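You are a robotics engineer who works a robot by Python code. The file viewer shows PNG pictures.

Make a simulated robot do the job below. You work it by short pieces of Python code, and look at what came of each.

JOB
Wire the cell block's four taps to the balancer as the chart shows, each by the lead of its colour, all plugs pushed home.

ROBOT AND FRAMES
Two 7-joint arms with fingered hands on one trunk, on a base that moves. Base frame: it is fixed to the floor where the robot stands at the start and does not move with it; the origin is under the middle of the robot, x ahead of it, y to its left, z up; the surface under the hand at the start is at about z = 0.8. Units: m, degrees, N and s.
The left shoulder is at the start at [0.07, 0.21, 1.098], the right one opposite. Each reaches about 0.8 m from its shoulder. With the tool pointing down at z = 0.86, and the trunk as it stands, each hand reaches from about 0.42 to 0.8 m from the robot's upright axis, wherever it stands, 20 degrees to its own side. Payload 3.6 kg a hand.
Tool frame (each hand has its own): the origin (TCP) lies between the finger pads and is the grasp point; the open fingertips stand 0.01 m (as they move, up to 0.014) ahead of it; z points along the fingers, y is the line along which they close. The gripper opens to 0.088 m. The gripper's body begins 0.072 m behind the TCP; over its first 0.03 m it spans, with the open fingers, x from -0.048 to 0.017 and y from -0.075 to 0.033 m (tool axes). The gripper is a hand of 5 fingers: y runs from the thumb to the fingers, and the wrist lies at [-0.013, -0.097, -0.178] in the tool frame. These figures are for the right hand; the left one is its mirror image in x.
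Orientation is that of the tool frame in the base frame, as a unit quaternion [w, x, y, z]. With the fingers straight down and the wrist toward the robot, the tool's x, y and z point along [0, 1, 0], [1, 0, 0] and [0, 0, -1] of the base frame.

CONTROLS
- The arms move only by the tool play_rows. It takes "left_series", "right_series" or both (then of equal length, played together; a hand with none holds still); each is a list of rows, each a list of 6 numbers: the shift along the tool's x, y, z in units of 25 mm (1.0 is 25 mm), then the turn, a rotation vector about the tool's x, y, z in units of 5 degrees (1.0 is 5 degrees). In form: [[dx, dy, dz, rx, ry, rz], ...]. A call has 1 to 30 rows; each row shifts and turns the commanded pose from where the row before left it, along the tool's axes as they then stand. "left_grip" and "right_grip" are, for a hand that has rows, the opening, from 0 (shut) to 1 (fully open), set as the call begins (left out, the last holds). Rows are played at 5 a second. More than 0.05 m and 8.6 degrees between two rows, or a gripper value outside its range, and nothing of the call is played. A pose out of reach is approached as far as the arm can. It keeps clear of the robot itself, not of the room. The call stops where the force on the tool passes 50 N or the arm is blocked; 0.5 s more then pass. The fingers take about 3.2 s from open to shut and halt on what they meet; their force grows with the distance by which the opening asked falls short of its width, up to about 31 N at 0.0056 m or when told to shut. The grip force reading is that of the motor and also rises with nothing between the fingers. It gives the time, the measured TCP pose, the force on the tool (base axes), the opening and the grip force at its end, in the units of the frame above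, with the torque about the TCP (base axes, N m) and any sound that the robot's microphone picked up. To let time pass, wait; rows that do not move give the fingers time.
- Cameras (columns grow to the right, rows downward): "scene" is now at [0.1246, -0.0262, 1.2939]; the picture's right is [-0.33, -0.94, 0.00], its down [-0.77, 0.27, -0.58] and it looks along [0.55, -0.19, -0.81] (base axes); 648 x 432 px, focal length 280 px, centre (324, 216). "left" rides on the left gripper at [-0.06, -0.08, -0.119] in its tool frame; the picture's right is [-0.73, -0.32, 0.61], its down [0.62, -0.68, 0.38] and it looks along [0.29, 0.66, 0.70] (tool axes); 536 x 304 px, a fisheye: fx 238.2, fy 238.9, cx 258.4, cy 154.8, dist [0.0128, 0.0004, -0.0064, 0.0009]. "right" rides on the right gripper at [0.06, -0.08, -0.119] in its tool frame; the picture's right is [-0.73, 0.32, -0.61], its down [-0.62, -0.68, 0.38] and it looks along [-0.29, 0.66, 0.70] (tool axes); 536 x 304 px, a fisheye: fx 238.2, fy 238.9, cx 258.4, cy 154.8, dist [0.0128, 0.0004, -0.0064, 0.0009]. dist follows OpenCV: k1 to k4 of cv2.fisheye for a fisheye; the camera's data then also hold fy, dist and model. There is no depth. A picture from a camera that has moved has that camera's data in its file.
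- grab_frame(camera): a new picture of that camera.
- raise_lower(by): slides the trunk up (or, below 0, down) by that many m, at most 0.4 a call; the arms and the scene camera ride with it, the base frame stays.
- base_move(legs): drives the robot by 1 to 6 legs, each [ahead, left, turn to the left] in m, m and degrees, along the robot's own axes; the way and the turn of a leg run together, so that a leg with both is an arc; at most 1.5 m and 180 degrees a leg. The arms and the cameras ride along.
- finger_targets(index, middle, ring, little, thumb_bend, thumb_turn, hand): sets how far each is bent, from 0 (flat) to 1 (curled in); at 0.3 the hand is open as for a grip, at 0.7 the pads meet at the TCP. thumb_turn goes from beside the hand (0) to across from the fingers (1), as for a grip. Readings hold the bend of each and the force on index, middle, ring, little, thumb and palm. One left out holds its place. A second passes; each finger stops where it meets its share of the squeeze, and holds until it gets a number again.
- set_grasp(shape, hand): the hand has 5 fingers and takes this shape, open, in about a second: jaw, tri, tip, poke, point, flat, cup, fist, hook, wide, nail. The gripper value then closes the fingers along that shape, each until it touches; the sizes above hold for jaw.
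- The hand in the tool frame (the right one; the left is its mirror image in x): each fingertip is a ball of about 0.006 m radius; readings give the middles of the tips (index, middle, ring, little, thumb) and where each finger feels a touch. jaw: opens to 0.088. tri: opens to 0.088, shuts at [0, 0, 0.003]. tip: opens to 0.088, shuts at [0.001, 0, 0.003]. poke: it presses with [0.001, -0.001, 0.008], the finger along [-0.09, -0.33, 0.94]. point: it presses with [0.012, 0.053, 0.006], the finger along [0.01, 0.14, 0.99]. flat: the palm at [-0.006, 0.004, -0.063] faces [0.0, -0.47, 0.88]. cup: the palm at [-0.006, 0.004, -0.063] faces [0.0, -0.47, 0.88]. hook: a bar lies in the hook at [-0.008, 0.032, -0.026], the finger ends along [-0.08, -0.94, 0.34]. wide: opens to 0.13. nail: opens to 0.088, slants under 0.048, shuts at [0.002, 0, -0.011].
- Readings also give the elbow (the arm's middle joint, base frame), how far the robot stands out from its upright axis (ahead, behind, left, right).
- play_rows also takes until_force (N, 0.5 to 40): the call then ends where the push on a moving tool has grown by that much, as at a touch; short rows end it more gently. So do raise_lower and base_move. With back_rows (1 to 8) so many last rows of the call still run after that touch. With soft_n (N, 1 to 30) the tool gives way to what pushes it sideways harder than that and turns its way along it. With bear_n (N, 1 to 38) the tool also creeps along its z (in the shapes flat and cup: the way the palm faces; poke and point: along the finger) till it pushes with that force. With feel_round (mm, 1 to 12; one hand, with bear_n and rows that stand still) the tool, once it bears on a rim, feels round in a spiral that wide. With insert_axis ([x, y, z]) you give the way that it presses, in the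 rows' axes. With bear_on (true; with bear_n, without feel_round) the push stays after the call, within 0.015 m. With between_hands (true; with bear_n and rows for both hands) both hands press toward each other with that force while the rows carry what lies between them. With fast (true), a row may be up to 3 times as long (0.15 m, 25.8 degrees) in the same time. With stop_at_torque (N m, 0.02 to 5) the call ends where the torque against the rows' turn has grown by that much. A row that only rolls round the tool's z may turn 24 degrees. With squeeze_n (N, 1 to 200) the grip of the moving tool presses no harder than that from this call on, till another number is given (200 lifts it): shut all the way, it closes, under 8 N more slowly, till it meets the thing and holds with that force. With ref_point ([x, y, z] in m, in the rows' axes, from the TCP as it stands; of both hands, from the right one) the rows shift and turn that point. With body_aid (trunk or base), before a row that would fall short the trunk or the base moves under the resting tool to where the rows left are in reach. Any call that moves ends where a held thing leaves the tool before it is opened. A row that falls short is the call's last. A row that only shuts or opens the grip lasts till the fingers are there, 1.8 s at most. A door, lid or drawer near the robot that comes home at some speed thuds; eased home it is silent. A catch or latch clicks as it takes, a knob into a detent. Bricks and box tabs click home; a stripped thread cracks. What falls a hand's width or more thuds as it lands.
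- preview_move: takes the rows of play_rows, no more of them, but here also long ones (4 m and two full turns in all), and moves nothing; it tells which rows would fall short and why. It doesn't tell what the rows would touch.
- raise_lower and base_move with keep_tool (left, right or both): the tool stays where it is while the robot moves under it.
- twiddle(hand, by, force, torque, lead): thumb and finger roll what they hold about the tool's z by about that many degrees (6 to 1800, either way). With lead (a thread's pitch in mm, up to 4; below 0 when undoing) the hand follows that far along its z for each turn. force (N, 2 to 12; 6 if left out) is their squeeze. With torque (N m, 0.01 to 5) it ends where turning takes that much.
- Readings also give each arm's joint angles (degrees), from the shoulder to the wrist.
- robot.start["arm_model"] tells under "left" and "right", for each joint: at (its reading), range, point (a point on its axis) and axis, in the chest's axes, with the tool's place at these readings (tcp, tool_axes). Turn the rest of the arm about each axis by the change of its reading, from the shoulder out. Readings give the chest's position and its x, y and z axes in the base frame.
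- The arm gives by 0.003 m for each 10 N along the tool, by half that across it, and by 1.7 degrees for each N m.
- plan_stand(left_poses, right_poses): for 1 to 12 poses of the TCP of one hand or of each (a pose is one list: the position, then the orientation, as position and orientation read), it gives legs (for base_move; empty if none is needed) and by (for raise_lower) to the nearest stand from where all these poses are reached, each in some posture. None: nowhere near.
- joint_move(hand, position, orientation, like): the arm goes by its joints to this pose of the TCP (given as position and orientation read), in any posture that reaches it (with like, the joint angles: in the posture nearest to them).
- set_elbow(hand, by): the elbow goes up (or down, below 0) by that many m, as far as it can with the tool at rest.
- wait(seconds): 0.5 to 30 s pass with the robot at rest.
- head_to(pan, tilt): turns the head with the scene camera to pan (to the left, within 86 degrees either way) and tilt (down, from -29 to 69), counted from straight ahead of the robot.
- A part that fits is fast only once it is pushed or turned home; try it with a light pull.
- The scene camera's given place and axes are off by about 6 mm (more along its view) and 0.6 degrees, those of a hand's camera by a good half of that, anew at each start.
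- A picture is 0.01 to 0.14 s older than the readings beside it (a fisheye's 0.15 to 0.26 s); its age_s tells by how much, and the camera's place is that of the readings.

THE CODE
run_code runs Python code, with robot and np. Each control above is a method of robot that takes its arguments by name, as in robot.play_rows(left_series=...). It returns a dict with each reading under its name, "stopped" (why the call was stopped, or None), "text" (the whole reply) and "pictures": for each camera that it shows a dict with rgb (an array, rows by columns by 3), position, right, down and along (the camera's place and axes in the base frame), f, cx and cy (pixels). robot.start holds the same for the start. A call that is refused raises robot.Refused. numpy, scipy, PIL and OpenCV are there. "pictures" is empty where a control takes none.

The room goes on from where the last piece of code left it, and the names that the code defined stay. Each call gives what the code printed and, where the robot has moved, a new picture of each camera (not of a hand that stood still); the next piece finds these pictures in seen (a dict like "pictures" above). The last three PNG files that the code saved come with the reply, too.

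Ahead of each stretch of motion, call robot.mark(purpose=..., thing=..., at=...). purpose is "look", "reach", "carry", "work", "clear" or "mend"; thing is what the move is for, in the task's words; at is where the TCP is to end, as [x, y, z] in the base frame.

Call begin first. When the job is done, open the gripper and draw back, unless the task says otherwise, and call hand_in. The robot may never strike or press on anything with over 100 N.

Request:
begin()

```text
The code runs in /workdir/runs/start0.
time_s: 0.0
left_position: [0.53, 0.1142, 1.1538]
left_orientation: [-0.001, 0.707, 0.707, 0.0]
left_contact_force: [-0.5, 0.0, 0.3]
left_moment: [0.03, -0.01, -0.02]
left_opening: 0.0879
left_grip_force: 0.1
left_shape: jaw
left_bend: [0.3, 0.3, 0.3, 0.3, 0.3, 0.97]
left_finger forces: [0.1, 0.1, 0.0, 0.0, 0.0, 0.0]
left_fingertips: [[-0.0052, 0.0491, 0.002], [0.009, 0.0503, 0.0029], [0.0231, 0.0498, -0.0001], [0.0362, 0.0483, -0.0157], [-0.0008, -0.0495, 0.0006]]
left_joint angles: [131.7, 35.5, -101.4, 97.4, 92.7, -80.9, 61.3]
left_elbow: [0.273, 0.3611, 1.2726]
right_position: [0.4376, -0.3438, 1.08]
right_orientation: [-0.002, 0.707, 0.707, 0.0]
right_contact_force: [-0.8, 0.7, -0.1]
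right_moment: [0.0, -0.02, -0.02]
right_opening: 0.0878
right_grip_force: 0.1
right_shape: jaw
right_bend: [0.3, 0.3, 0.3, 0.3, 0.3, 0.97]
right_finger forces: [0.1, 0.1, 0.0, 0.1, 0.0, 0.0]
right_fingertips: [[0.0052, 0.0488, 0.0018], [-0.0087, 0.0496, 0.0029], [-0.0225, 0.0503, 0.0005], [-0.0364, 0.0484, -0.0155], [-0.0001, -0.0506, 0.0013]]
right_joint angles: [8.1, 113.0, 11.0, 121.0, -81.8, 63.1, -142.9]
right_elbow: [0.0826, -0.4924, 1.226]
trunk travel left (down, up): [-0.634, 0.306]
robot x, y, heading: [0.0029, 0.0002, -0.1]
stands out: [0.594, 0.267, 0.434, 0.568]
chest position: [0.0025, -0.0015, 1.0964]
chest axes: [[1.0, 0.0, -0.0022], [0.0, 1.0, 0.0008], [0.0022, -0.0008, 1.0]]
head pan, tilt: [-19.3, 54.4]
at 0 s; pictures: scene, right, left
```

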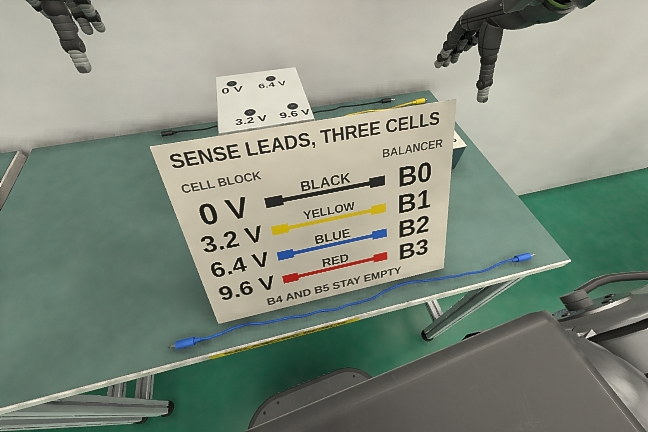

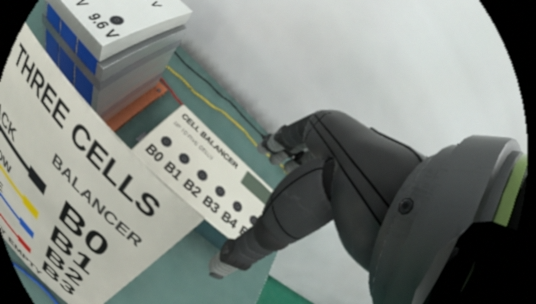

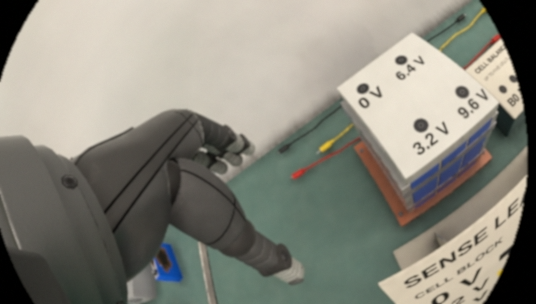

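```python
import numpy as np, cv2, json
from PIL import Image
s=robot.start
print(s.keys())
for k,p in s['pictures'].items():
    print(k,{a:(b if a!='rgb' else b.shape) for a,b in p.items()})
print(s['arm_model'])
def save(p,name,scale=2,crop=None):
    im=p['rgb'] if isinstance(p,dict) else p
    if crop: im=im[crop[1]:crop[3],crop[0]:crop[2]]
    im=cv2.resize(np.ascontiguousarray(im),None,fx=scale,fy=scale,interpolation=cv2.INTER_CUBIC)
    Image.fromarray(im).save(name)
for k in ['scene','left','right']: save(s['pictures'][k],k+'0.png',3 if k!='scene' else 2.5)
```

```text
dict_keys(['stopped', 'text', 'time_s', 'left_position', 'left_orientation', 'left_contact_force', 'left_moment', 'left_opening', 'left_grip_force', 'left_shape', 'left_bend', 'left_finger forces', 'left_fingertips', 'left_joint angles', 'left_elbow', 'right_position', 'right_orientation', 'right_contact_force', 'right_moment', 'right_opening', 'right_grip_force', 'right_shape', 'right_bend', 'right_finger forces', 'right_fingertips', 'right_joint angles', 'right_elbow', 'trunk travel left (down, up)', 'robot x, y, heading', 'stands out', 'chest position', 'chest axes', 'head pan, tilt', 'pictures', 'arm_model'])
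scene {'position': array([ 0.1246, -0.0262,  1.2939]), 'right': array([-0.3298, -0.9441,  0.    ]), 'down': array([-0.7687,  0.2686, -0.5805]), 'along': array([ 0.548 , -0.1914, -0.8143]), 'f': 280.3, 'cx': 324.0, 'cy': 216.0, 'age_s': 0.118, 'rgb': (432, 648, 3)}
right {'position': array([ 0.3568, -0.2836,  1.1999]), 'right': array([ 0.3253, -0.7269,  0.6047]), 'down': array([-0.682 , -0.6234, -0.3824]), 'along': array([ 0.655 , -0.288 , -0.6986]), 'f': 238.2, 'cx': 258.4, 'cy': 154.8, 'fy': 238.9, 'dist': array([ 0.0128,  0.0004, -0.0064,  0.0009]), 'model': 'fisheye', 'age_s': 0.179, 'rgb': (304, 536, 3)}
left {'position': array([0.4502, 0.0535, 1.2734]), 'right': array([-0.3222, -0.7253, -0.6084]), 'down': array([-0.6806,  0.6241, -0.3837]), 'along': array([ 0.658 ,  0.2905, -0.6947]), 'f': 238.2, 'cx': 258.4, 'cy': 154.8, 'fy': 238.9, 'dist': array([ 0.0128,  0.0004, -0.0064,  0.0009]), 'model': 'fisheye', 'age_s': 0.185, 'rgb': (304, 536, 3)}
{'left': {'at': [131.7, 35.51, -101.42, 97.38, 92.66, -80.87, 61.28], 'range': [[-66.0, 170.0], [-23.0, 147.0], [-147.0, 147.0], [2.0, 144.0], [-164.0, 164.0], [-81.0, 81.0], [-172.0, 172.0]], 'point': [[0.0676, 0.1432, 0.0002], [0.0676, 0.2112, 0.0001], [0.1235, 0.2647, 0.05], [0.2699, 0.3663, 0.1733], [0.3337, 0.2994, 0.2048], [0.4275, 0.1279, 0.2367], [0.4607, 0.1279, 0.1929]], 'axis': [[0.0, -1.0, 0.0008], [-0.6668, 0.0006, 0.7452], [-0.6066, -0.5813, -0.5423], [0.5679, 0.1606, -0.8073], [-0.4738, 0.8658, -0.1611], [-0.6987, -0.481, -0.5296], [-0.6044, 0.0007, 0.7967]], 'slides': [False, False, False, False, False, False, False], 'tcp': [0.5249, 0.1152, 0.0592], 'tool_axes': [[0.0001, 1.0, -0.0008], [1.0, -0.0001, 0.0033], [0.0033, -0.0008, -1.0]]}, 'right': {'at': [8.06, 112.98, 11.0, 120.99, -81.8, 63.11, -142.95], 'range':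 [[-66.0, 170.0], [-23.0, 147.0], [-147.0, 147.0], [2.0, 144.0], [-164.0, 164.0], [-81.0, 81.0], [-172.0, 172.0]], 'point': [[0.0676, -0.1415, 0.0004], [0.0676, -0.2094, 0.0005], [0.0625, -0.2941, 0.0361], [0.0781, -0.4896, 0.1284], [0.1692, -0.4613, 0.1492], [0.3356, -0.3548, 0.1629], [0.3688, -0.3548, 0.1191]], 'axis': [[0.0, -1.0, 0.0008], [-0.9898, -0.0001, -0.1423], [-0.0556, -0.9203, 0.3872], [-0.3175, 0.3839, 0.8671], [0.8401, 0.5379, 0.0695], [-0.4806, 0.7976, -0.3646], [0.6043, -0.0001, -0.7968]], 'slides': [False, False, False, False, False, False, False], 'tcp': [0.433, -0.3422, -0.0146], 'tool_axes': [[-0.0006, 1.0, -0.0006], [1.0, 0.0006, 0.0031], [0.0031, -0.0006, -1.0]]}}
at 0 s; pictures: scene0.png, left0.png, right0.png
```

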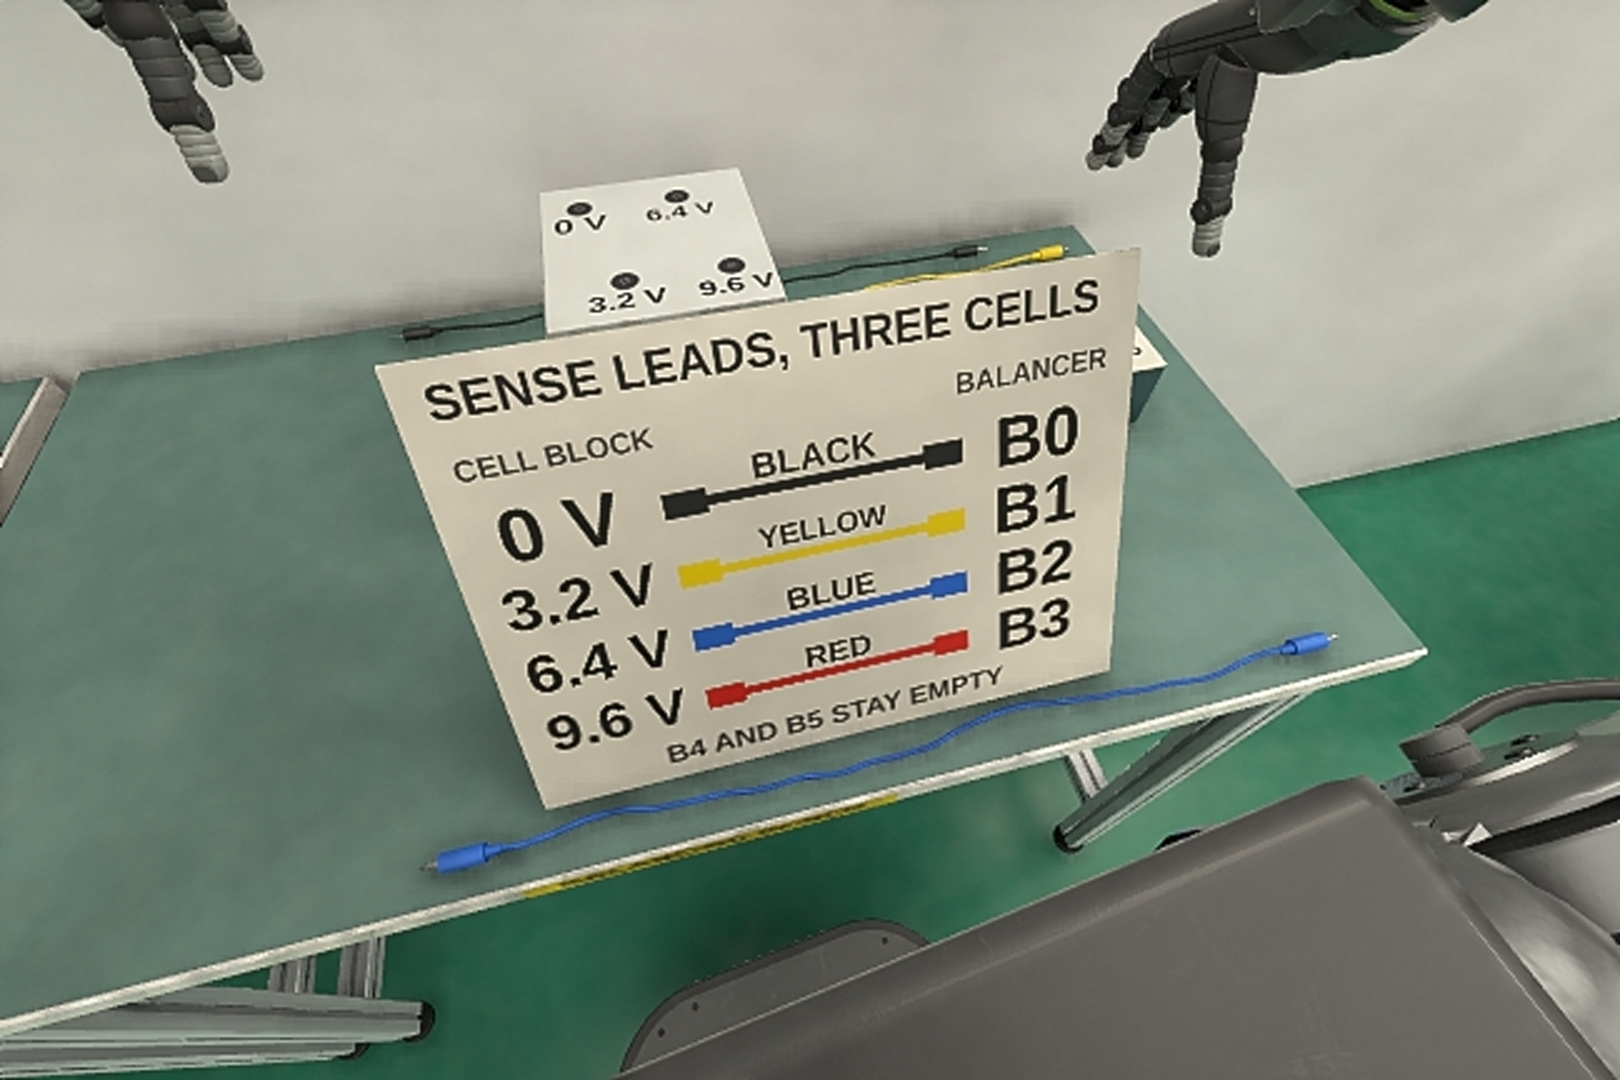

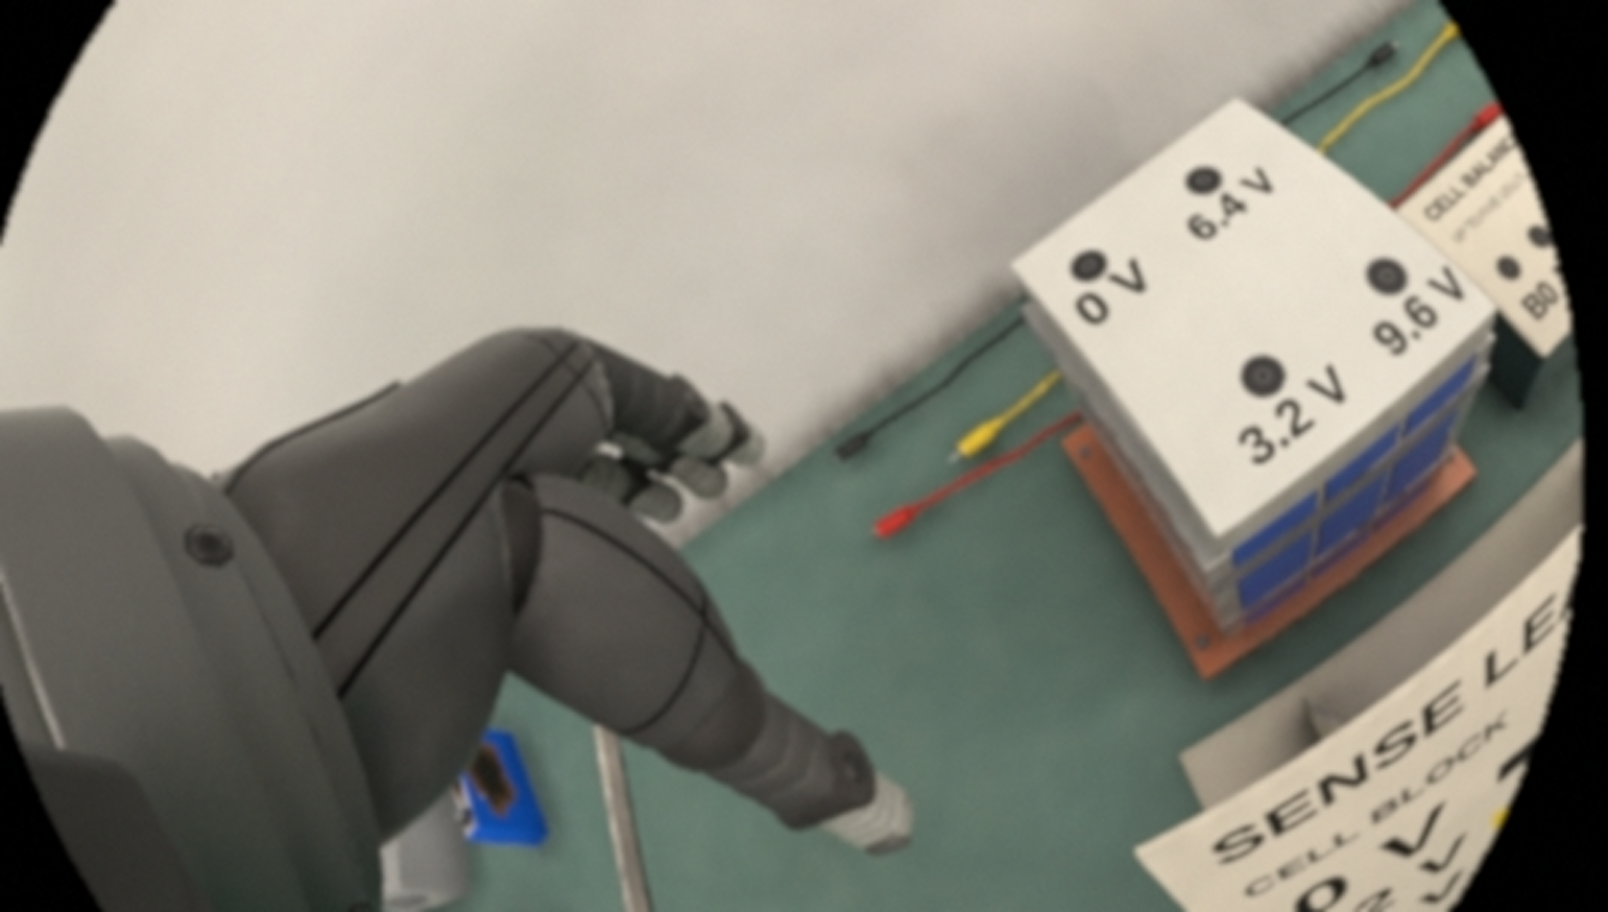

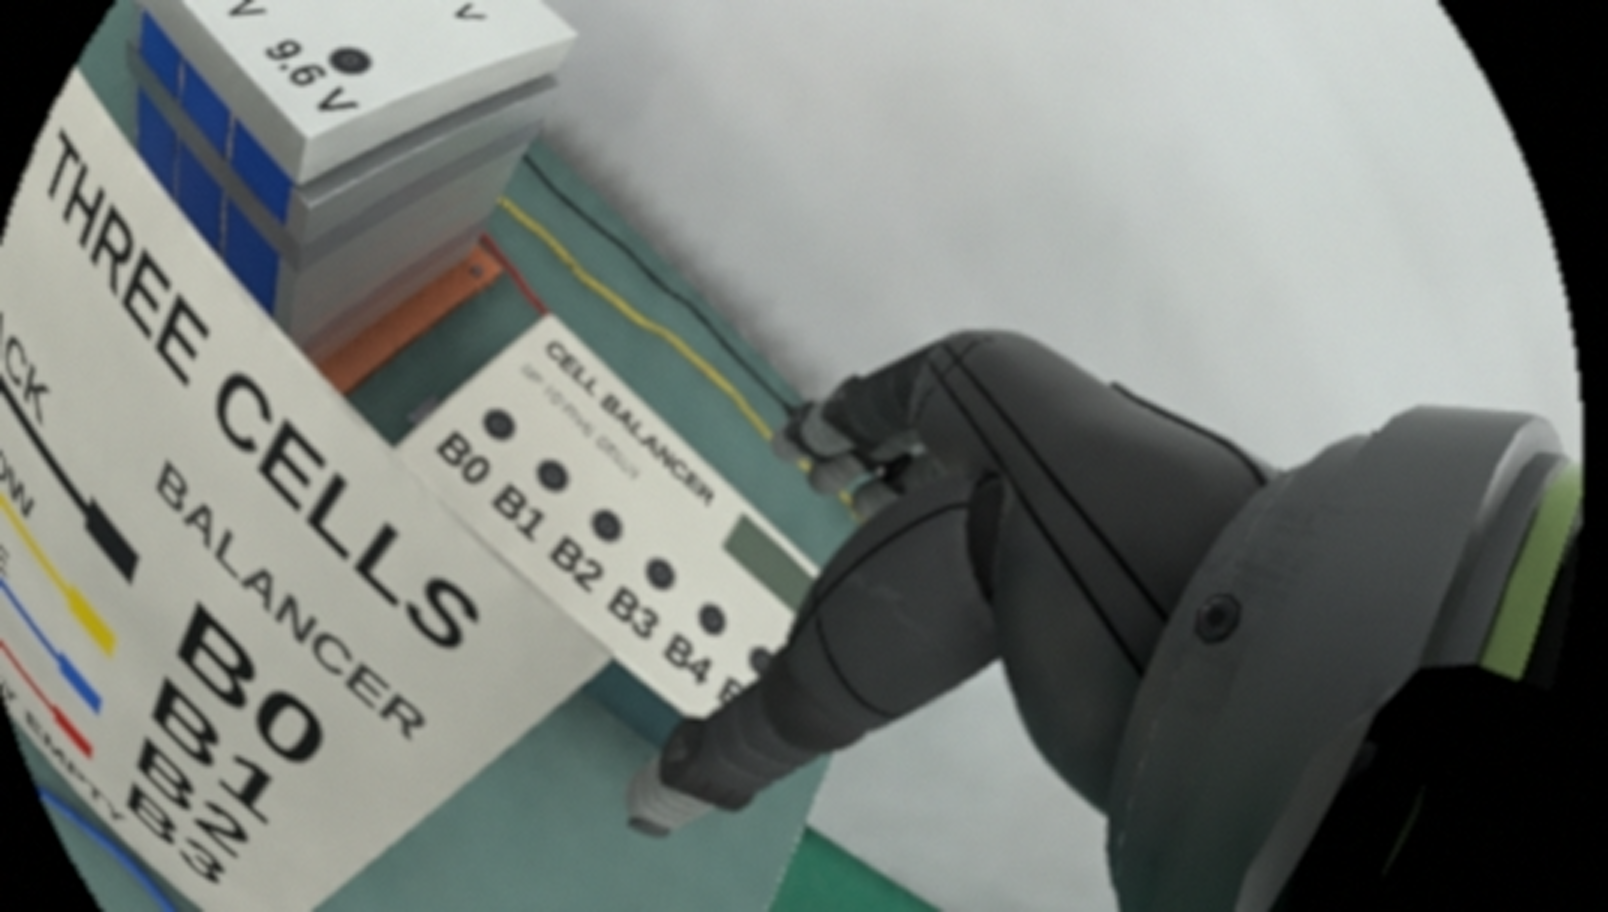

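```python
from scipy.spatial.transform import Rotation as Rot
np.set_printoptions(precision=4,suppress=True,linewidth=160)
def ray(p,u,v):
    if p.get('model')=='fisheye':
        x=(u-p['cx'])/p['f']; y=(v-p['cy'])/p['fy']; rd=np.hypot(x,y); k=p['dist']; th=rd
        for _ in range(30):
            t2=th*th; th=rd/(1+k[0]*t2+k[1]*t2**2+k[2]*t2**3+k[3]*t2**4)
        d=np.array([np.sin(th)*x/max(rd,1e-9),np.sin(th)*y/max(rd,1e-9),np.cos(th)])
    else:
        d=np.array([(u-p['cx'])/p['f'],(v-p['cy'])/p['f'],1.]); d/=np.linalg.norm(d)
    w=d[0]*np.array(p['right'])+d[1]*np.array(p['down'])+d[2]*np.array(p['along'])
    return np.array(p['position'],float),w/np.linalg.norm(w)
def proj(p,X):
    X=np.asarray(X,float); d=X-np.array(p['position'])
    c=np.stack([d@np.array(p['right']),d@np.array(p['down']),d@np.array(p['along'])],-1)
    if p.get('model')=='fisheye':
        r=np.hypot(c[...,0],c[...,1]); th=np.arctan2(r,c[...,2]); k=p['dist']; t2=th*th
        td=th*(1+k[0]*t2+k[1]*t2**2+k[2]*t2**3+k[3]*t2**4)
        return np.stack([p['cx']+p['f']*td*c[...,0]/r,p['cy']+p['fy']*td*c[...,1]/r],-1)
    return np.stack([p['cx']+p['f']*c[...,0]/c[...,2],p['cy']+p['f']*c[...,1]/c[...,2]],-1)
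def onz(p,u,v,z):
    o,d=ray(p,u,v); return o+d*(z-o[2])/d[2]
def tri(obs):
    A=np.zeros((3,3));b=np.zeros(3);R=[]
    for p,u,v in obs:
        o,d=ray(p,u,v); M=np.eye(3)-np.outer(d,d); A+=M;b+=M@o;R.append((o,M))
    X=np.linalg.solve(A,b)
    return X,[round(float(np.linalg.norm(M@(X-o))),4) for o,M in R]
def px(u,v,sc,ox=0,oy=0): return ((u+.5)/sc-.5+ox,(v+.5)/sc-.5+oy)
P0=s['pictures'];S,L,R=P0['scene'],P0['left'],P0['right']
print('0V',tri([(S,*px(579,209,2.5)),(L,*px(1089,266,3))]))
print('6.4',tri([(S,*px(677,197,2.5)),(L,*px(1203,181,3))]))
print('3.2',tri([(S,*px(625,281,2.5)),(L,*px(1263,376,3))]))
print('9.6',tri([(S,*px(731,265,2.5)),(L,*px(1386,276,3)),(R,*px(349,61,3))]))
print('blk corner far right',tri([(S,*px(738,168,2.5)),(L,*px(1235,97,3)),(R,*px(577,35,3))]))
print('blk corner far left',tri([(S,*px(540,193,2.5)),(L,*px(1012,265,3))]))
print('blk corner near left',tri([(S,*px(547,333,2.5)),(L,*px(1220,537,3))]))
print('blk corner near right',tri([(S,*px(787,297,2.5)),(R,*px(305,138,3))]))
print('chart top left',tri([(S,*px(375,366,2.5)),(L,*px(1135,851,3))]))
print('chart top right',tri([(S,*px(1141,248,2.5)),(R,*px(610,657,3))]))
print('black left plug',tri([(S,*px(416,333,2.5)),(L,*px(851,447,3))]))
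print('black right plug',tri([(S,*px(964,251,2.5)),(L,*px(1381,54,3))]))
for n,(u,v) in dict(tabFR=(1073,226),tabNR=(1427,650),tabFL=(80,373),tabN=(0,1022),chartBL=(546,808),chartBR=(1110,668),blueL=(463,858),blueR=(1305,643),yelR=(1048,253),blkR=(964,251),blkL=(416,333)).items():
    print(n,onz(S,*px(u,v,2.5),0.8))
for n,(u,v) in dict(yelL=(978,438),redL=(895,522),redR=(1487,118),blkL=(851,447),plate1=(1207,680),plate2=(1062,440),plate3=(1476,470),foot=(1180,755)).items():
    print(n,onz(L,*px(u,v,3),0.805))
print('B0',tri([(L,*px(1508,268,3)),(R,*px(498,424,3))]))
print('B1',tri([(L,*px(1540,236,3)),(R,*px(552,475,3))]))
```

```text
0V (array([ 0.6739, -0.0269,  1.002 ]), [0.0031, 0.0031])
6.4 (array([ 0.6687, -0.1026,  1.0001]), [0.0031, 0.0031])
3.2 (array([ 0.5712, -0.0433,  1.0015]), [0.003, 0.003])
9.6 (array([ 0.5635, -0.1181,  1.0004]), [0.0039, 0.0023, 0.0029])
blk corner far right (array([ 0.6932, -0.1591,  0.9997]), [0.0048, 0.0022, 0.0044])
blk corner far left (array([ 0.7076, -0.001 ,  1.002 ]), [0.0034, 0.0034])
blk corner near left (array([0.5319, 0.0147, 1.0023]), [0.0029, 0.0029])
blk corner near right (array([ 0.5134, -0.1459,  1.0041]), [0.0015, 0.0015])
chart top left (array([0.4531, 0.0914, 1.0612]), [0.0032, 0.0032])
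chart top right (array([ 0.4104, -0.3245,  1.0657]), [0.001, 0.001])
black left plug (array([0.8463, 0.1727, 0.8117]), [0.0031, 0.0031])
black right plug (array([ 0.7941, -0.4533,  0.8056]), [0.0044, 0.0044])
tabFR [ 0.8115 -0.6199  0.8   ]
tabNR [ 0.2   -0.561  0.8  ]
tabFL [0.9115 0.5068 0.8   ]
tabN [0.2881 0.4157 0.8   ]
chartBL [0.3055 0.1015 0.8   ]
chartBR [ 0.2683 -0.3193  0.8   ]
blueL [0.2913 0.1566 0.8   ]
blueR [ 0.2362 -0.4757  0.8   ]
yelR [ 0.7695 -0.559   0.8   ]
blkR [ 0.8072 -0.4639  0.8   ]
blkL [0.8642 0.1744 0.8   ]
yelL [0.7737 0.084  0.805 ]
redL [0.7612 0.1771 0.805 ]
redR [ 0.67   -0.4431  0.805 ]
blkL [0.8516 0.1775 0.805 ]
plate1 [0.5207 0.052  0.805 ]
plate2 [0.7239 0.0341 0.805 ]
plate3 [ 0.5031 -0.1722  0.805 ]
foot [0.4917 0.0909 0.805 ]
B0 (array([ 0.5604, -0.2665,  0.8671]), [0.0005, 0.0005])
B1 (array([ 0.5557, -0.3062,  0.8691]), [0.0003, 0.0003])
at 0 s; pictures: none, as the robot has not moved
```

```python
AM=s['arm_model']
def fk(h,q):
    m=AM[h]; Rm=np.eye(3); t=np.zeros(3); pts=[]; axs=[]
    for i in range(7):
        p=np.array(m['point'][i]); a=np.array(m['axis'][i]); a=a/np.linalg.norm(a)
        pts.append(Rm@p+t); axs.append(Rm@a)
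        Ri=Rot.from_rotvec(a*np.radians(q[i]-m['at'][i])).as_matrix()
        t=t+Rm@(p-Ri@p); Rm=Rm@Ri
    return Rm@np.array(m['tcp'])+t, Rm@np.array(m['tool_axes']).T, np.array(pts), np.array(axs)
def quat(Rm):
    q=Rot.from_matrix(Rm).as_quat(); return [q[3],q[0],q[1],q[2]]
def mat(q): return Rot.from_quat([q[1],q[2],q[3],q[0]]).as_matrix()
def rx(a): return Rot.from_euler('x',a,degrees=True).as_matrix()
def ry(a): return Rot.from_euler('y',a,degrees=True).as_matrix()
def rz(a): return Rot.from_euler('z',a,degrees=True).as_matrix()
RD=np.array([[0,1,0],[1,0,0],[0,0,-1.]]).T
for h in ['left','right']:
    t,Rm,pts,axs=fk(h,[0]*7); print(h,t,'\n',pts,'\n',axs,'\n',Rm)
def pose(p,Rm): return [float(x) for x in list(p)+quat(Rm)]
for x in [0.75,0.8,0.85,0.9,0.95,1.0,1.05]:
    r=robot.plan_stand(left_poses=[pose([x,0.175,0.81],rx(45)@RD)])
    print(x,r['text'])
r=robot.plan_stand(left_poses=[pose([0.85,0.175,0.81],rx(45)@RD)],right_poses=[pose([0.8,-0.46,0.81],rx(-45)@RD)]);print(r['text'])
```

```text
left [ 0.0395  0.198  -0.7983] 
 [[ 0.0676  0.1432  0.0002]
 [ 0.0676  0.2112  0.0002]
 [ 0.0677  0.2111 -0.0919]
 [ 0.0973  0.211  -0.3066]
 [ 0.0683  0.2109 -0.3999]
 [ 0.0688  0.2107 -0.5979]
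 [ 0.0689  0.2107 -0.6529]] 
 [[ 0.     -1.      0.0008]
 [ 1.      0.      0.0021]
 [-0.0021  0.0008  1.    ]
 [-0.0001 -1.      0.0007]
 [-0.0022  0.0007  1.    ]
 [ 0.     -1.      0.0006]
 [-0.0021  0.0006  1.    ]] 
 [[ 0.0001  0.8    -0.6001]
 [ 1.     -0.0004 -0.0004]
 [-0.0006 -0.6001 -0.8   ]]
right [ 0.0397 -0.1974 -0.7979] 
 [[ 0.0676 -0.1415  0.0004]
 [ 0.0676 -0.2094  0.0005]
 [ 0.0678 -0.2094 -0.0915]
 [ 0.0974 -0.2096 -0.3063]
 [ 0.0685 -0.2097 -0.3995]
 [ 0.0689 -0.2098 -0.5976]
 [ 0.0691 -0.2099 -0.6525]] 
 [[ 0.     -1.      0.0008]
 [-1.      0.     -0.0021]
 [ 0.0021 -0.0008 -1.    ]
 [-0.     -1.      0.0008]
 [ 0.002  -0.0008 -1.    ]
 [-0.     -1.      0.0008]
 [ 0.0021 -0.0009 -1.    ]] 
 [[ 0.0001  0.7999 -0.6001]
 [ 1.     -0.0006 -0.0006]
 [-0.0009 -0.6001 -0.7999]]
0.75 legs: [[0.15, -0.075, 0.0]]
by: 0.0
0.8 legs: [[0.15, 0.0, 0.0], [0.0, 0.0, -15.0]]
by: 0.0
0.85 legs: [[0.15, 0.0, 0.0], [0.0, 0.0, -30.0]]
by: 0.0
0.9 legs: [[0.225, -0.075, 0.0], [0.0, 0.0, -30.0]]
by: 0.1
0.95 legs: [[0.15, 0.0, 0.0], [0.0, 0.0, -60.0]]
by: 0.0
1.0 legs: [[0.15, 0.0, 0.0], [0.0, 0.0, -60.0]]
by: 0.0
1.05 legs: None
by: None
legs: [[0.225, -0.15, 0.0]]
by: 0.1
at 0 s; pictures: scene
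```

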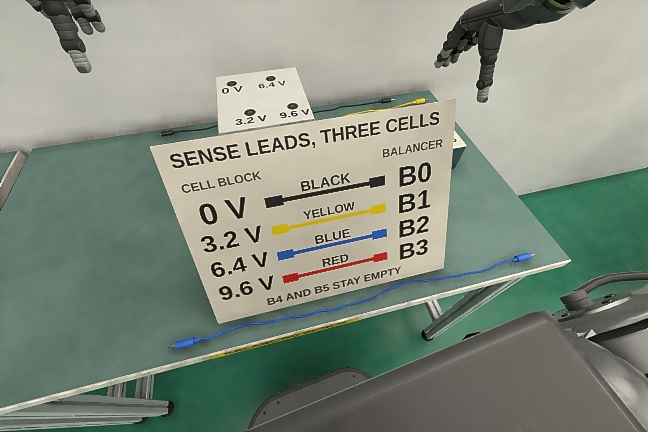

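```python
def grab(cam,n=1):
    ims=[]
    for i in range(n):
        p=robot.grab_frame(camera=cam)['pictures'][cam]; ims.append(p['rgb'].astype(np.float32))
    p=dict(p); p['rgb']=np.clip(np.mean(ims,0),0,255).astype(np.uint8); return p
def ortho(p,z,xr,yr,res=0.001,grid=0.05):
    xs=np.arange(xr[1],xr[0],-res); ys=np.arange(yr[1],yr[0],-res)
    X,Y=np.meshgrid(xs,ys,indexing='ij'); uv=proj(p,np.stack([X,Y,np.full_like(X,z)],-1)).astype(np.float32)
    im=cv2.remap(p['rgb'],uv[...,0],uv[...,1],cv2.INTER_CUBIC)
    if grid:
        ov=im.copy()
        for x in np.arange(np.ceil(xr[0]/grid)*grid,xr[1],grid):
            r=int(round((xr[1]-x)/res)); cv2.line(ov,(0,r),(im.shape[1],r),(255,0,255),1)
        for y in np.arange(np.ceil(yr[0]/grid)*grid,yr[1],grid):
            c=int(round((yr[1]-y)/res)); cv2.line(ov,(c,0),(c,im.shape[0]),(255,0,255),1)
        im=cv2.addWeighted(im,0.75,ov,0.25,0)
        for x in np.arange(np.ceil(xr[0]/grid)*grid,xr[1],grid):
            r=int(round((xr[1]-x)/res)); cv2.putText(im,'%.2f'%x,(2,r-2),0,0.4,(255,0,255),1)
        for y in np.arange(np.ceil(yr[0]/grid)*grid,yr[1],grid):
            c=int(round((yr[1]-y)/res)); cv2.putText(im,'%.2f'%y,(c+2,12),0,0.4,(255,0,255),1)
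    return im
S1,L1,R1=grab('scene',4),grab('left',4),grab('right',4)
save(ortho(L1,0.807,(0.4,0.95),(-0.65,0.35),0.0007),'a.png',1)
save(ortho(R1,0.868,(0.4,0.8),(-0.6,-0.1),0.0005),'b.png',1)
a=cv2.resize(S1['rgb'][325:365,155:225],None,fx=12,fy=12,interpolation=cv2.INTER_CUBIC);b=cv2.resize(S1['rgb'][238:278,485:555],None,fx=12,fy=12,interpolation=cv2.INTER_CUBIC)
save(np.vstack([a,b]),'c.png',1)
```

```text
at 0 s; pictures: a.png, b.png, c.png
```

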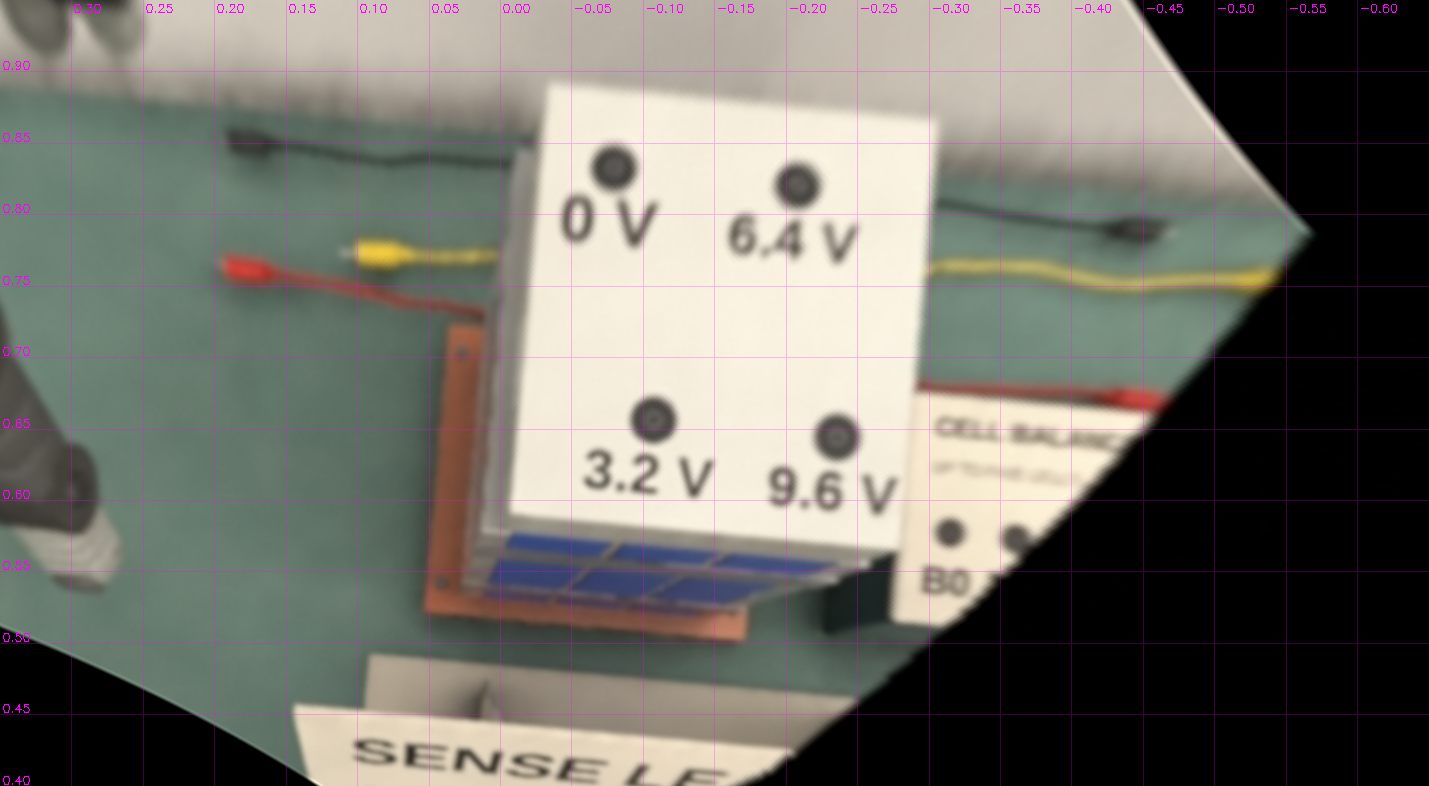

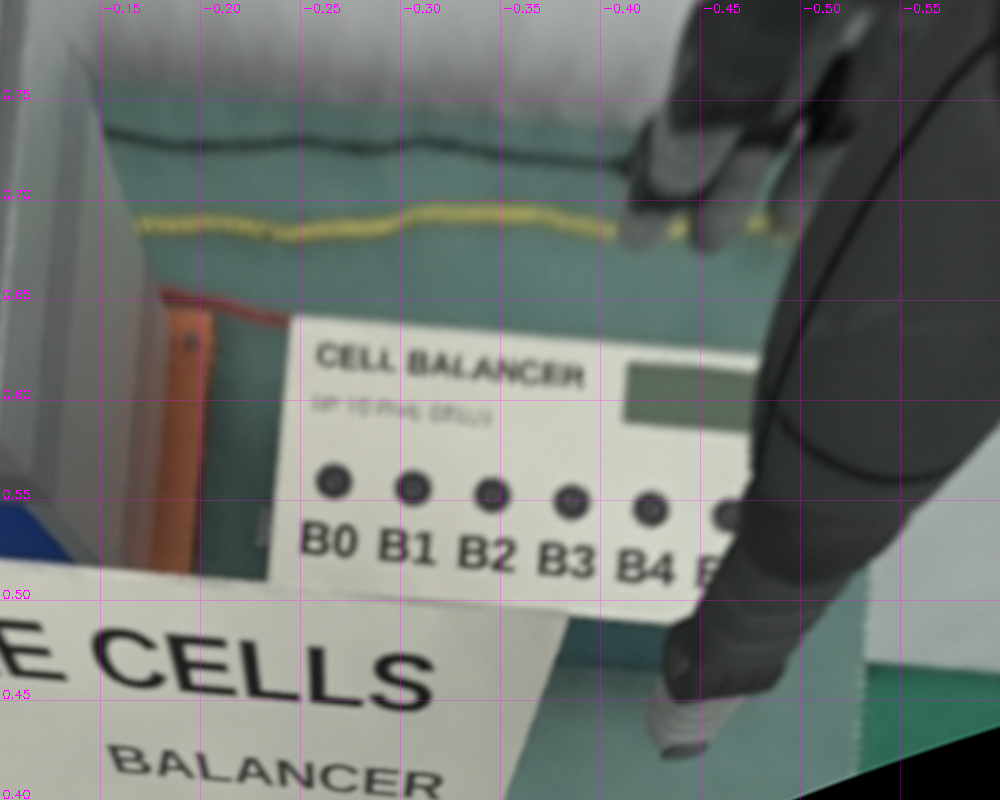

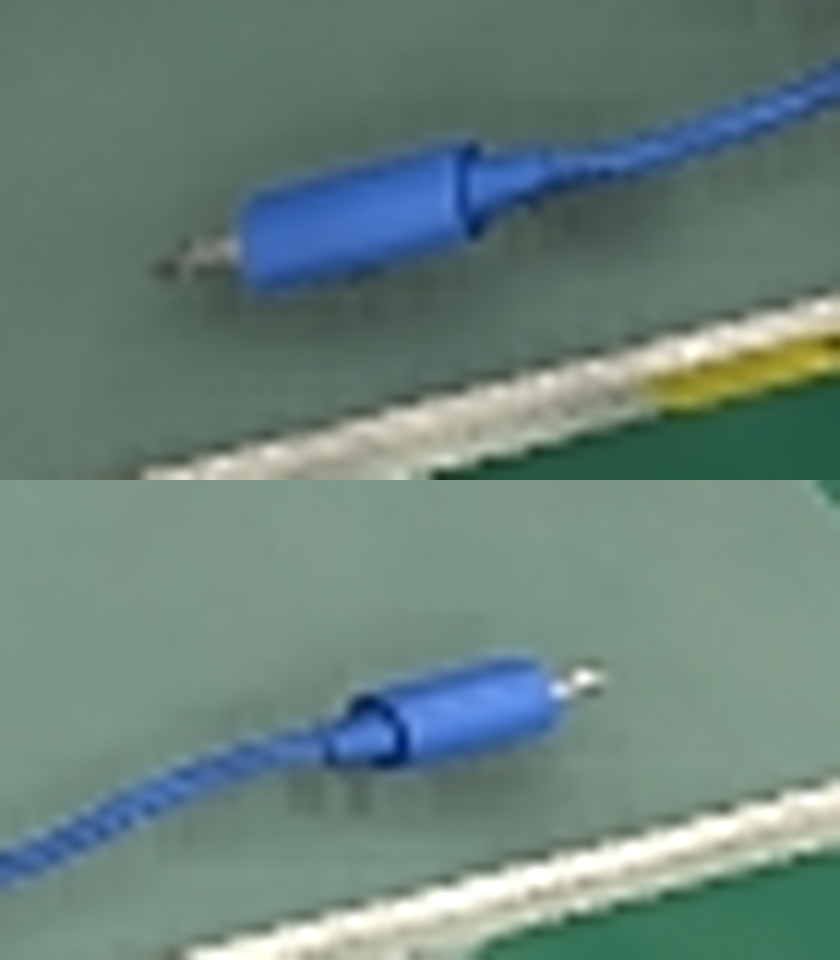

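```python
from scipy.optimize import least_squares
# analytic-ish IK over the elbow circle
WR={h:(np.array(AM[h]['tool_axes'])@(np.array(AM[h]['point'][5])-np.array(AM[h]['tcp']))) for h in AM}
print(WR)
def ik(h,p,Rm,q0,elbow=None,w=0.0,it=60):
    q=np.array(q0,float); rg=np.array(AM[h]['range'])
    for k in range(it):
        t,Rc,pts,axs=fk(h,q)
        e=np.r_[p-t,0.3*Rot.from_matrix(Rm@Rc.T).as_rotvec()]
        if np.linalg.norm(e)<2e-5: break
        J=np.vstack([np.cross(axs,t-pts).T,0.3*axs.T])
        dq=J.T@np.linalg.solve(J@J.T+1e-4*np.eye(6),e)
        m=np.abs(dq).max()
        if m>0.3: dq*=0.3/m
        q=np.clip(q+np.degrees(dq),rg[:,0],rg[:,1])
    return q,np.linalg.norm(e)
Z0={h:fk(h,[0]*7) for h in AM}
def ik_all(h,p,Rm,n=72):
    t0,R0,pts0,axs0=Z0[h]; Sh=pts0[1]; W=p+Rm@WR[h]; d=np.linalg.norm(W-Sh)
    a=pts0[3]-Sh; b=pts0[5]-pts0[3]; la,lb=np.linalg.norm(a),np.linalg.norm(b)
    if d>la+lb-0.004: return []
    bend=np.pi-np.arccos(np.clip((la*la+lb*lb-d*d)/(2*la*lb),-1,1))
    q4=bend+np.arccos(a@b/la/lb)
    R4=Rot.from_rotvec(axs0[3]*q4).as_matrix(); w0=a+R4@b; u=(W-Sh)/d
    Ral=Rot.align_vectors([u],[w0/np.linalg.norm(w0)])[0].as_matrix(); out=[]; rg=np.array(AM[h]['range']); sg=1 if h=='left' else -1
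    for ph in np.linspace(0,2*np.pi,n,endpoint=False):
        R3=Rot.from_rotvec(u*ph).as_matrix()@Ral
        e=Rot.from_matrix(R3).as_euler('YXZ',degrees=True)
        Rw=(R3@R4).T@Rm@R0.T; f=Rot.from_matrix(Rw).as_euler('ZYZ',degrees=True)
        for E in [e,[e[0]+180,180-e[1],e[2]+180]]:
            for F in [f,[f[0]+180,-f[1],f[2]+180]]:
                q=np.array([-E[0],sg*E[1],sg*E[2],np.degrees(q4),sg*F[0],-F[1],sg*F[2]]); q=(q+180)%360-180
                if np.all(q>=rg[:,0]) and np.all(q<=rg[:,1]): out.append((q,Sh+R3@a))
    return out
TH=-5.4
def box(c,half,Rm): return (np.array(c,float),np.array(half,float),Rm)
tl=np.degrees(np.arctan2(0.143,0.263))
OB={'chart':box([0.36,-0.113,0.932],[0.003,0.212,0.15],rz(TH)@ry(tl)),
    'block':box([0.612,-0.073,0.9],[0.095,0.087,0.102],rz(TH)),
    'bal':box([0.563,-0.365,0.834],[0.066,0.127,0.034],rz(TH)),
    'wall':box([0.862+0.1,0,1.0],[0.1,2,1],rz(TH)),
    'table':box([0.555,-0.06,0.78],[0.305,0.52,0.02],rz(TH))}
def dbox(P,b):
    l=(np.atleast_2d(P)-b[0])@b[2]; d=np.abs(l)-b[1]
    return np.linalg.norm(np.maximum(d,0),axis=1)+np.minimum(d.max(1),0)
def seg(a,b,n=10): return np.linspace(a,b,n)
def clear(h,p,Rm,El=None,Sh=None):
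    sg=1 if h=='right' else -1; W=p+Rm@WR[h]; fl=Rm@np.array([0,.6,.8])
    parts={'wrist':(seg(W,W+fl*0.075,4),0.045),'cam':(p+Rm@np.array([0.064*sg,-0.088,-0.128]),0.028),
           'palm':(np.array([p+Rm@np.array([sg*x,y,z]) for x,y,z in [(-0.005,-0.025,-0.08),(-0.03,-0.02,-0.09),(-0.03,0.015,-0.065),(0,0.02,-0.06)]]),0.02)}
    if El is not None:
        parts['fore']=(seg(El,W),0.045); parts['upper']=(seg(Sh,El),0.055)
    res=[]
    for n,(P,r) in parts.items():
        for o,b in OB.items(): res.append((round(float(dbox(P,b).min()-r),3),n,o))
    res.sort(); return res
def best(h,p,Rm,stand):
    C=np.array([stand[0],stand[1],stand[3]]); Rc=rz(stand[2]); p=np.array(p,float)
    sols=ik_all(h,Rc.T@(p-C),Rc.T@Rm,36); out=[]; rg=np.array(AM[h]['range']); sg=1 if h=='left' else -1
    for q,E in sols:
        if E[1]*sg<0.17: continue
        c=[x for x in clear(h,p,Rm,C+Rc@E,C+Rc@Z0[h][2][1]) if x[1] in('fore','upper')][0]
        out.append((c,np.minimum(q-rg[:,0],rg[:,1]-q).min(),q,C+Rc@E))
    return out
def Rpick(h,yaw,tilt=45): return rz(yaw)@rx(tilt if h=='left' else -tilt)@RD
def Rins(h,yaw,th=45): return rz(yaw)@rx(-th if h=='left' else th)@RD
keys=[('blkL','left',[0.848,0.17,0.808],Rpick('left',-8)),('yelL0','left',[0.773,0.08,0.808],Rpick('left',-3,-10)),('redL','left',[0.761,0.172,0.808],Rpick('left',-12)),
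('blkR','right',[0.793,-0.445,0.808],Rpick('right',-5)),('yelR','right',[0.757,-0.54,0.808],Rpick('right',3)),('redR0','right',[0.67,-0.44,0.808],Rpick('right',-5,0)),
('0V','left',[0.674,-0.027,1.022],Rins('left',10)),('3.2','left',[0.571,-0.043,1.022],Rins('left',10)),('6.4','left',[0.669,-0.103,1.022],Rins('left',70)),('9.6','left',[0.564,-0.118,1.022],Rins('left',60)),
('B0','right',[0.56,-0.267,0.89],Rins('right',25)),('B1','right',[0.556,-0.306,0.89],Rins('right',20)),('B3','right',[0.548,-0.386,0.89],Rins('right',10))]
for n,h,p,Rm in keys: print(n,clear(h,np.array(p),Rm)[:3])
for stand in [(0.2,-0.13,-5.4,1.2),(0.2,-0.13,-5.4,1.26),(0.15,-0.13,-5.4,1.2)]:
    print(stand)
    for n,h,p,Rm in keys:
        o=best(h,p,Rm,stand); ok=[x for x in o if x[0][0]>0.0]
        if not o: print('  ',n,'none'); continue
        b=max(o,key=lambda x:min(x[0][0],0.04)*1000+min(x[1],25))
        print('  ',n,len(o),len(ok),b[0],round(b[1]),b[2].round(),b[3].round(2))
print(robot.preview_move(right_series=[[0,2,0,0,0,0]])['text'])
```

```text
{'left': array([ 0.0125, -0.0968, -0.1778]), 'right': array([-0.0126, -0.0969, -0.1778])}
blkL [(-0.009, 'palm', 'wall'), (0.021, 'wrist', 'block'), (0.023, 'cam', 'block')]
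yelL0 [(0.008, 'cam', 'block'), (0.047, 'palm', 'table'), (0.056, 'palm', 'wall')]
redL [(0.018, 'cam', 'block'), (0.021, 'wrist', 'block'), (0.025, 'cam', 'table')]
blkR [(-0.013, 'palm', 'wall'), (0.025, 'cam', 'table'), (0.03, 'palm', 'table')]
yelR [(0.009, 'cam', 'bal'), (0.02, 'palm', 'wall'), (0.025, 'cam', 'table')]
redR0 [(0.01, 'palm', 'bal'), (0.013, 'wrist', 'bal'), (0.04, 'cam', 'bal')]
0V [(0.036, 'palm', 'block'), (0.057, 'wrist', 'block'), (0.082, 'wrist', 'chart')]
3.2 [(0.016, 'wrist', 'chart'), (0.025, 'palm', 'block'), (0.053, 'wrist', 'block')]
6.4 [(0.025, 'palm', 'block'), (0.049, 'wrist', 'block'), (0.064, 'wrist', 'chart')]
9.6 [(-0.003, 'wrist', 'chart'), (0.024, 'palm', 'chart'), (0.025, 'palm', 'block')]
B0 [(0.027, 'palm', 'bal'), (0.051, 'wrist', 'bal'), (0.066, 'cam', 'chart')]
B1 [(0.027, 'palm', 'bal'), (0.051, 'wrist', 'bal'), (0.068, 'cam', 'chart')]
B3 [(0.027, 'palm', 'bal'), (0.051, 'wrist', 'bal'), (0.095, 'palm', 'table')]
(0.2, -0.13, -5.4, 1.2)
   blkL 23 14 (0.021, 'fore', 'block') 19 [  81.   33. -128.   72.   27.  -60.   65.] [0.56 0.2  1.14]
   yelL0 26 22 (0.067, 'upper', 'chart') 26 [ 23.  43. -33.  94.  36. -55.  35.] [0.42 0.26 0.99]
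   redL 21 15 (0.021, 'fore', 'block') 13 [  9.  25. -18.  97. -21. -68.   4.] [0.37 0.19 0.93]
   blkR 24 18 (0.059, 'fore', 'bal') 12 [  82.   19. -130.   69.   37.  -69.   69.] [ 0.53 -0.45  1.14]
   yelR 23 17 (0.036, 'fore', 'bal') 18 [  76.   42. -118.   82.   17.  -63.   61.] [ 0.46 -0.55  1.13]
   redR0 26 24 (0.073, 'fore', 'bal') 36 [  74.   60. -111.  107.   26.  -45.   81.] [ 0.39 -0.61  1.14]
   0V 22 22 (0.042, 'fore', 'chart') 7 [ 15.  49. -17. 137.  42. -67.  81.] [0.39 0.29 1.01]
   3.2 none
   6.4 none
   9.6 none
   B0 16 16 (0.094, 'fore', 'bal') 25 [  76.   65. -114.  119.  120.  -12.   -2.] [ 0.37 -0.62  1.15]
   B1 20 20 (0.094, 'fore', 'bal') 24 [  81.   72. -121.  120.  135.  -11.  -17.] [ 0.34 -0.64  1.17]
   B3 19 19 (0.103, 'fore', 'bal') 25 [ 36.  85. -74. 119. 137. -17. -22.] [ 0.26 -0.65  1.16]
(0.2, -0.13, -5.4, 1.26)
   blkL 27 14 (0.021, 'fore', 'block') 24 [  66.   30. -114.   59.   18.  -57.   62.] [0.55 0.18 1.14]
   yelL0 27 22 (0.047, 'upper', 'chart') 28 [ 15.  28. -17.  84.  30. -53.  18.] [0.4 0.2 1. ]
   redL 21 15 (0.019, 'fore', 'chart') 22 [  9.  23. -20.  86. -26. -59.  11.] [0.37 0.18 0.98]
   blkR 25 17 (0.059, 'fore', 'bal') 18 [  72.   14. -129.   54.   34.  -63.   69.] [ 0.52 -0.42  1.15]
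   yelR 23 17 (0.036, 'fore', 'bal') 26 [ 24.  26. -33.  70. -20. -55.  17.] [ 0.37 -0.48  1.01]
   redR0 23 21 (0.073, 'fore', 'bal') 39 [  64.   55. -108.   98.   18.  -40.   86.] [ 0.4  -0.6   1.16]
   0V 23 19 (0.043, 'fore', 'chart') 12 [  7.  48. -19. 132.  35. -58.  78.] [0.36 0.29 1.05]
   3.2 none
   6.4 none
   9.6 none
   B0 13 13 (0.094, 'fore', 'bal') 26 [  65.   61. -110.  111.  138.  -10.  -26.] [ 0.38 -0.61  1.18]
   B1 14 14 (0.094, 'fore', 'bal') 33 [  66.   67. -113.  111.  -22.   10.  134.] [ 0.35 -0.63  1.19]
   B3 14 14 (0.103, 'fore', 'bal') 34 [ 35.  79. -80. 110. -27.  15. 136.] [ 0.28 -0.64  1.19]
(0.15, -0.13, -5.4, 1.2)
   blkL 27 14 (0.021, 'fore', 'block') 25 [  68.   29. -103.   53.   22.  -56.   47.] [0.51 0.17 1.09]
   yelL0 29 24 (0.055, 'upper', 'chart') 25 [ 29.  34. -28.  80.  37. -56.  24.] [0.4  0.22 0.98]
   redL 23 14 (0.021, 'fore', 'block') 17 [ 19.  24. -21.  85. -19. -64.   4.] [0.37 0.18 0.94]
   blkR 24 16 (0.039, 'upper', 'chart') 19 [  77.   11. -128.   47.   42.  -60.   59.] [ 0.49 -0.41  1.11]
   yelR 24 18 (0.036, 'fore', 'bal') 25 [  74.   34. -116.   67.   21.  -56.   55.] [ 0.44 -0.52  1.12]
   redR0 26 24 (0.073, 'fore', 'bal') 38 [  74.   54. -109.   96.   34.  -41.   75.] [ 0.37 -0.59  1.14]
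   0V 23 23 (0.05, 'fore', 'chart') 18 [ 31.  56. -33. 126.  45. -58.  85.] [0.38 0.31 1.05]
   3.2 none
   6.4 2 2 (0.064, 'fore', 'chart') 3 [ 127.    1. -139.  118. -112.   78.   27.] [0.49 0.03 1.37]
   9.6 none
   B0 17 17 (0.094, 'fore', 'bal') 32 [  77.   59. -111.  109.  132.  -17.  -11.] [ 0.35 -0.61  1.15]
   B1 15 15 (0.094, 'fore', 'bal') 33 [ 60.  67. -92. 111. 120. -22.  -3.] [ 0.3  -0.63  1.13]
   B3 18 18 (0.103, 'fore', 'bal') 27 [ 59.  78. -93. 110. 137. -19. -19.] [ 0.25 -0.65  1.15]
every row is in reach
right fingertips at the last pose, as now bent (base frame): [[0.535, -0.338, 1.079], [0.536, -0.352, 1.078], [0.536, -0.366, 1.081], [0.534, -0.379, 1.097], [0.436, -0.343, 1.08]]
at 0 s; pictures: scene
```

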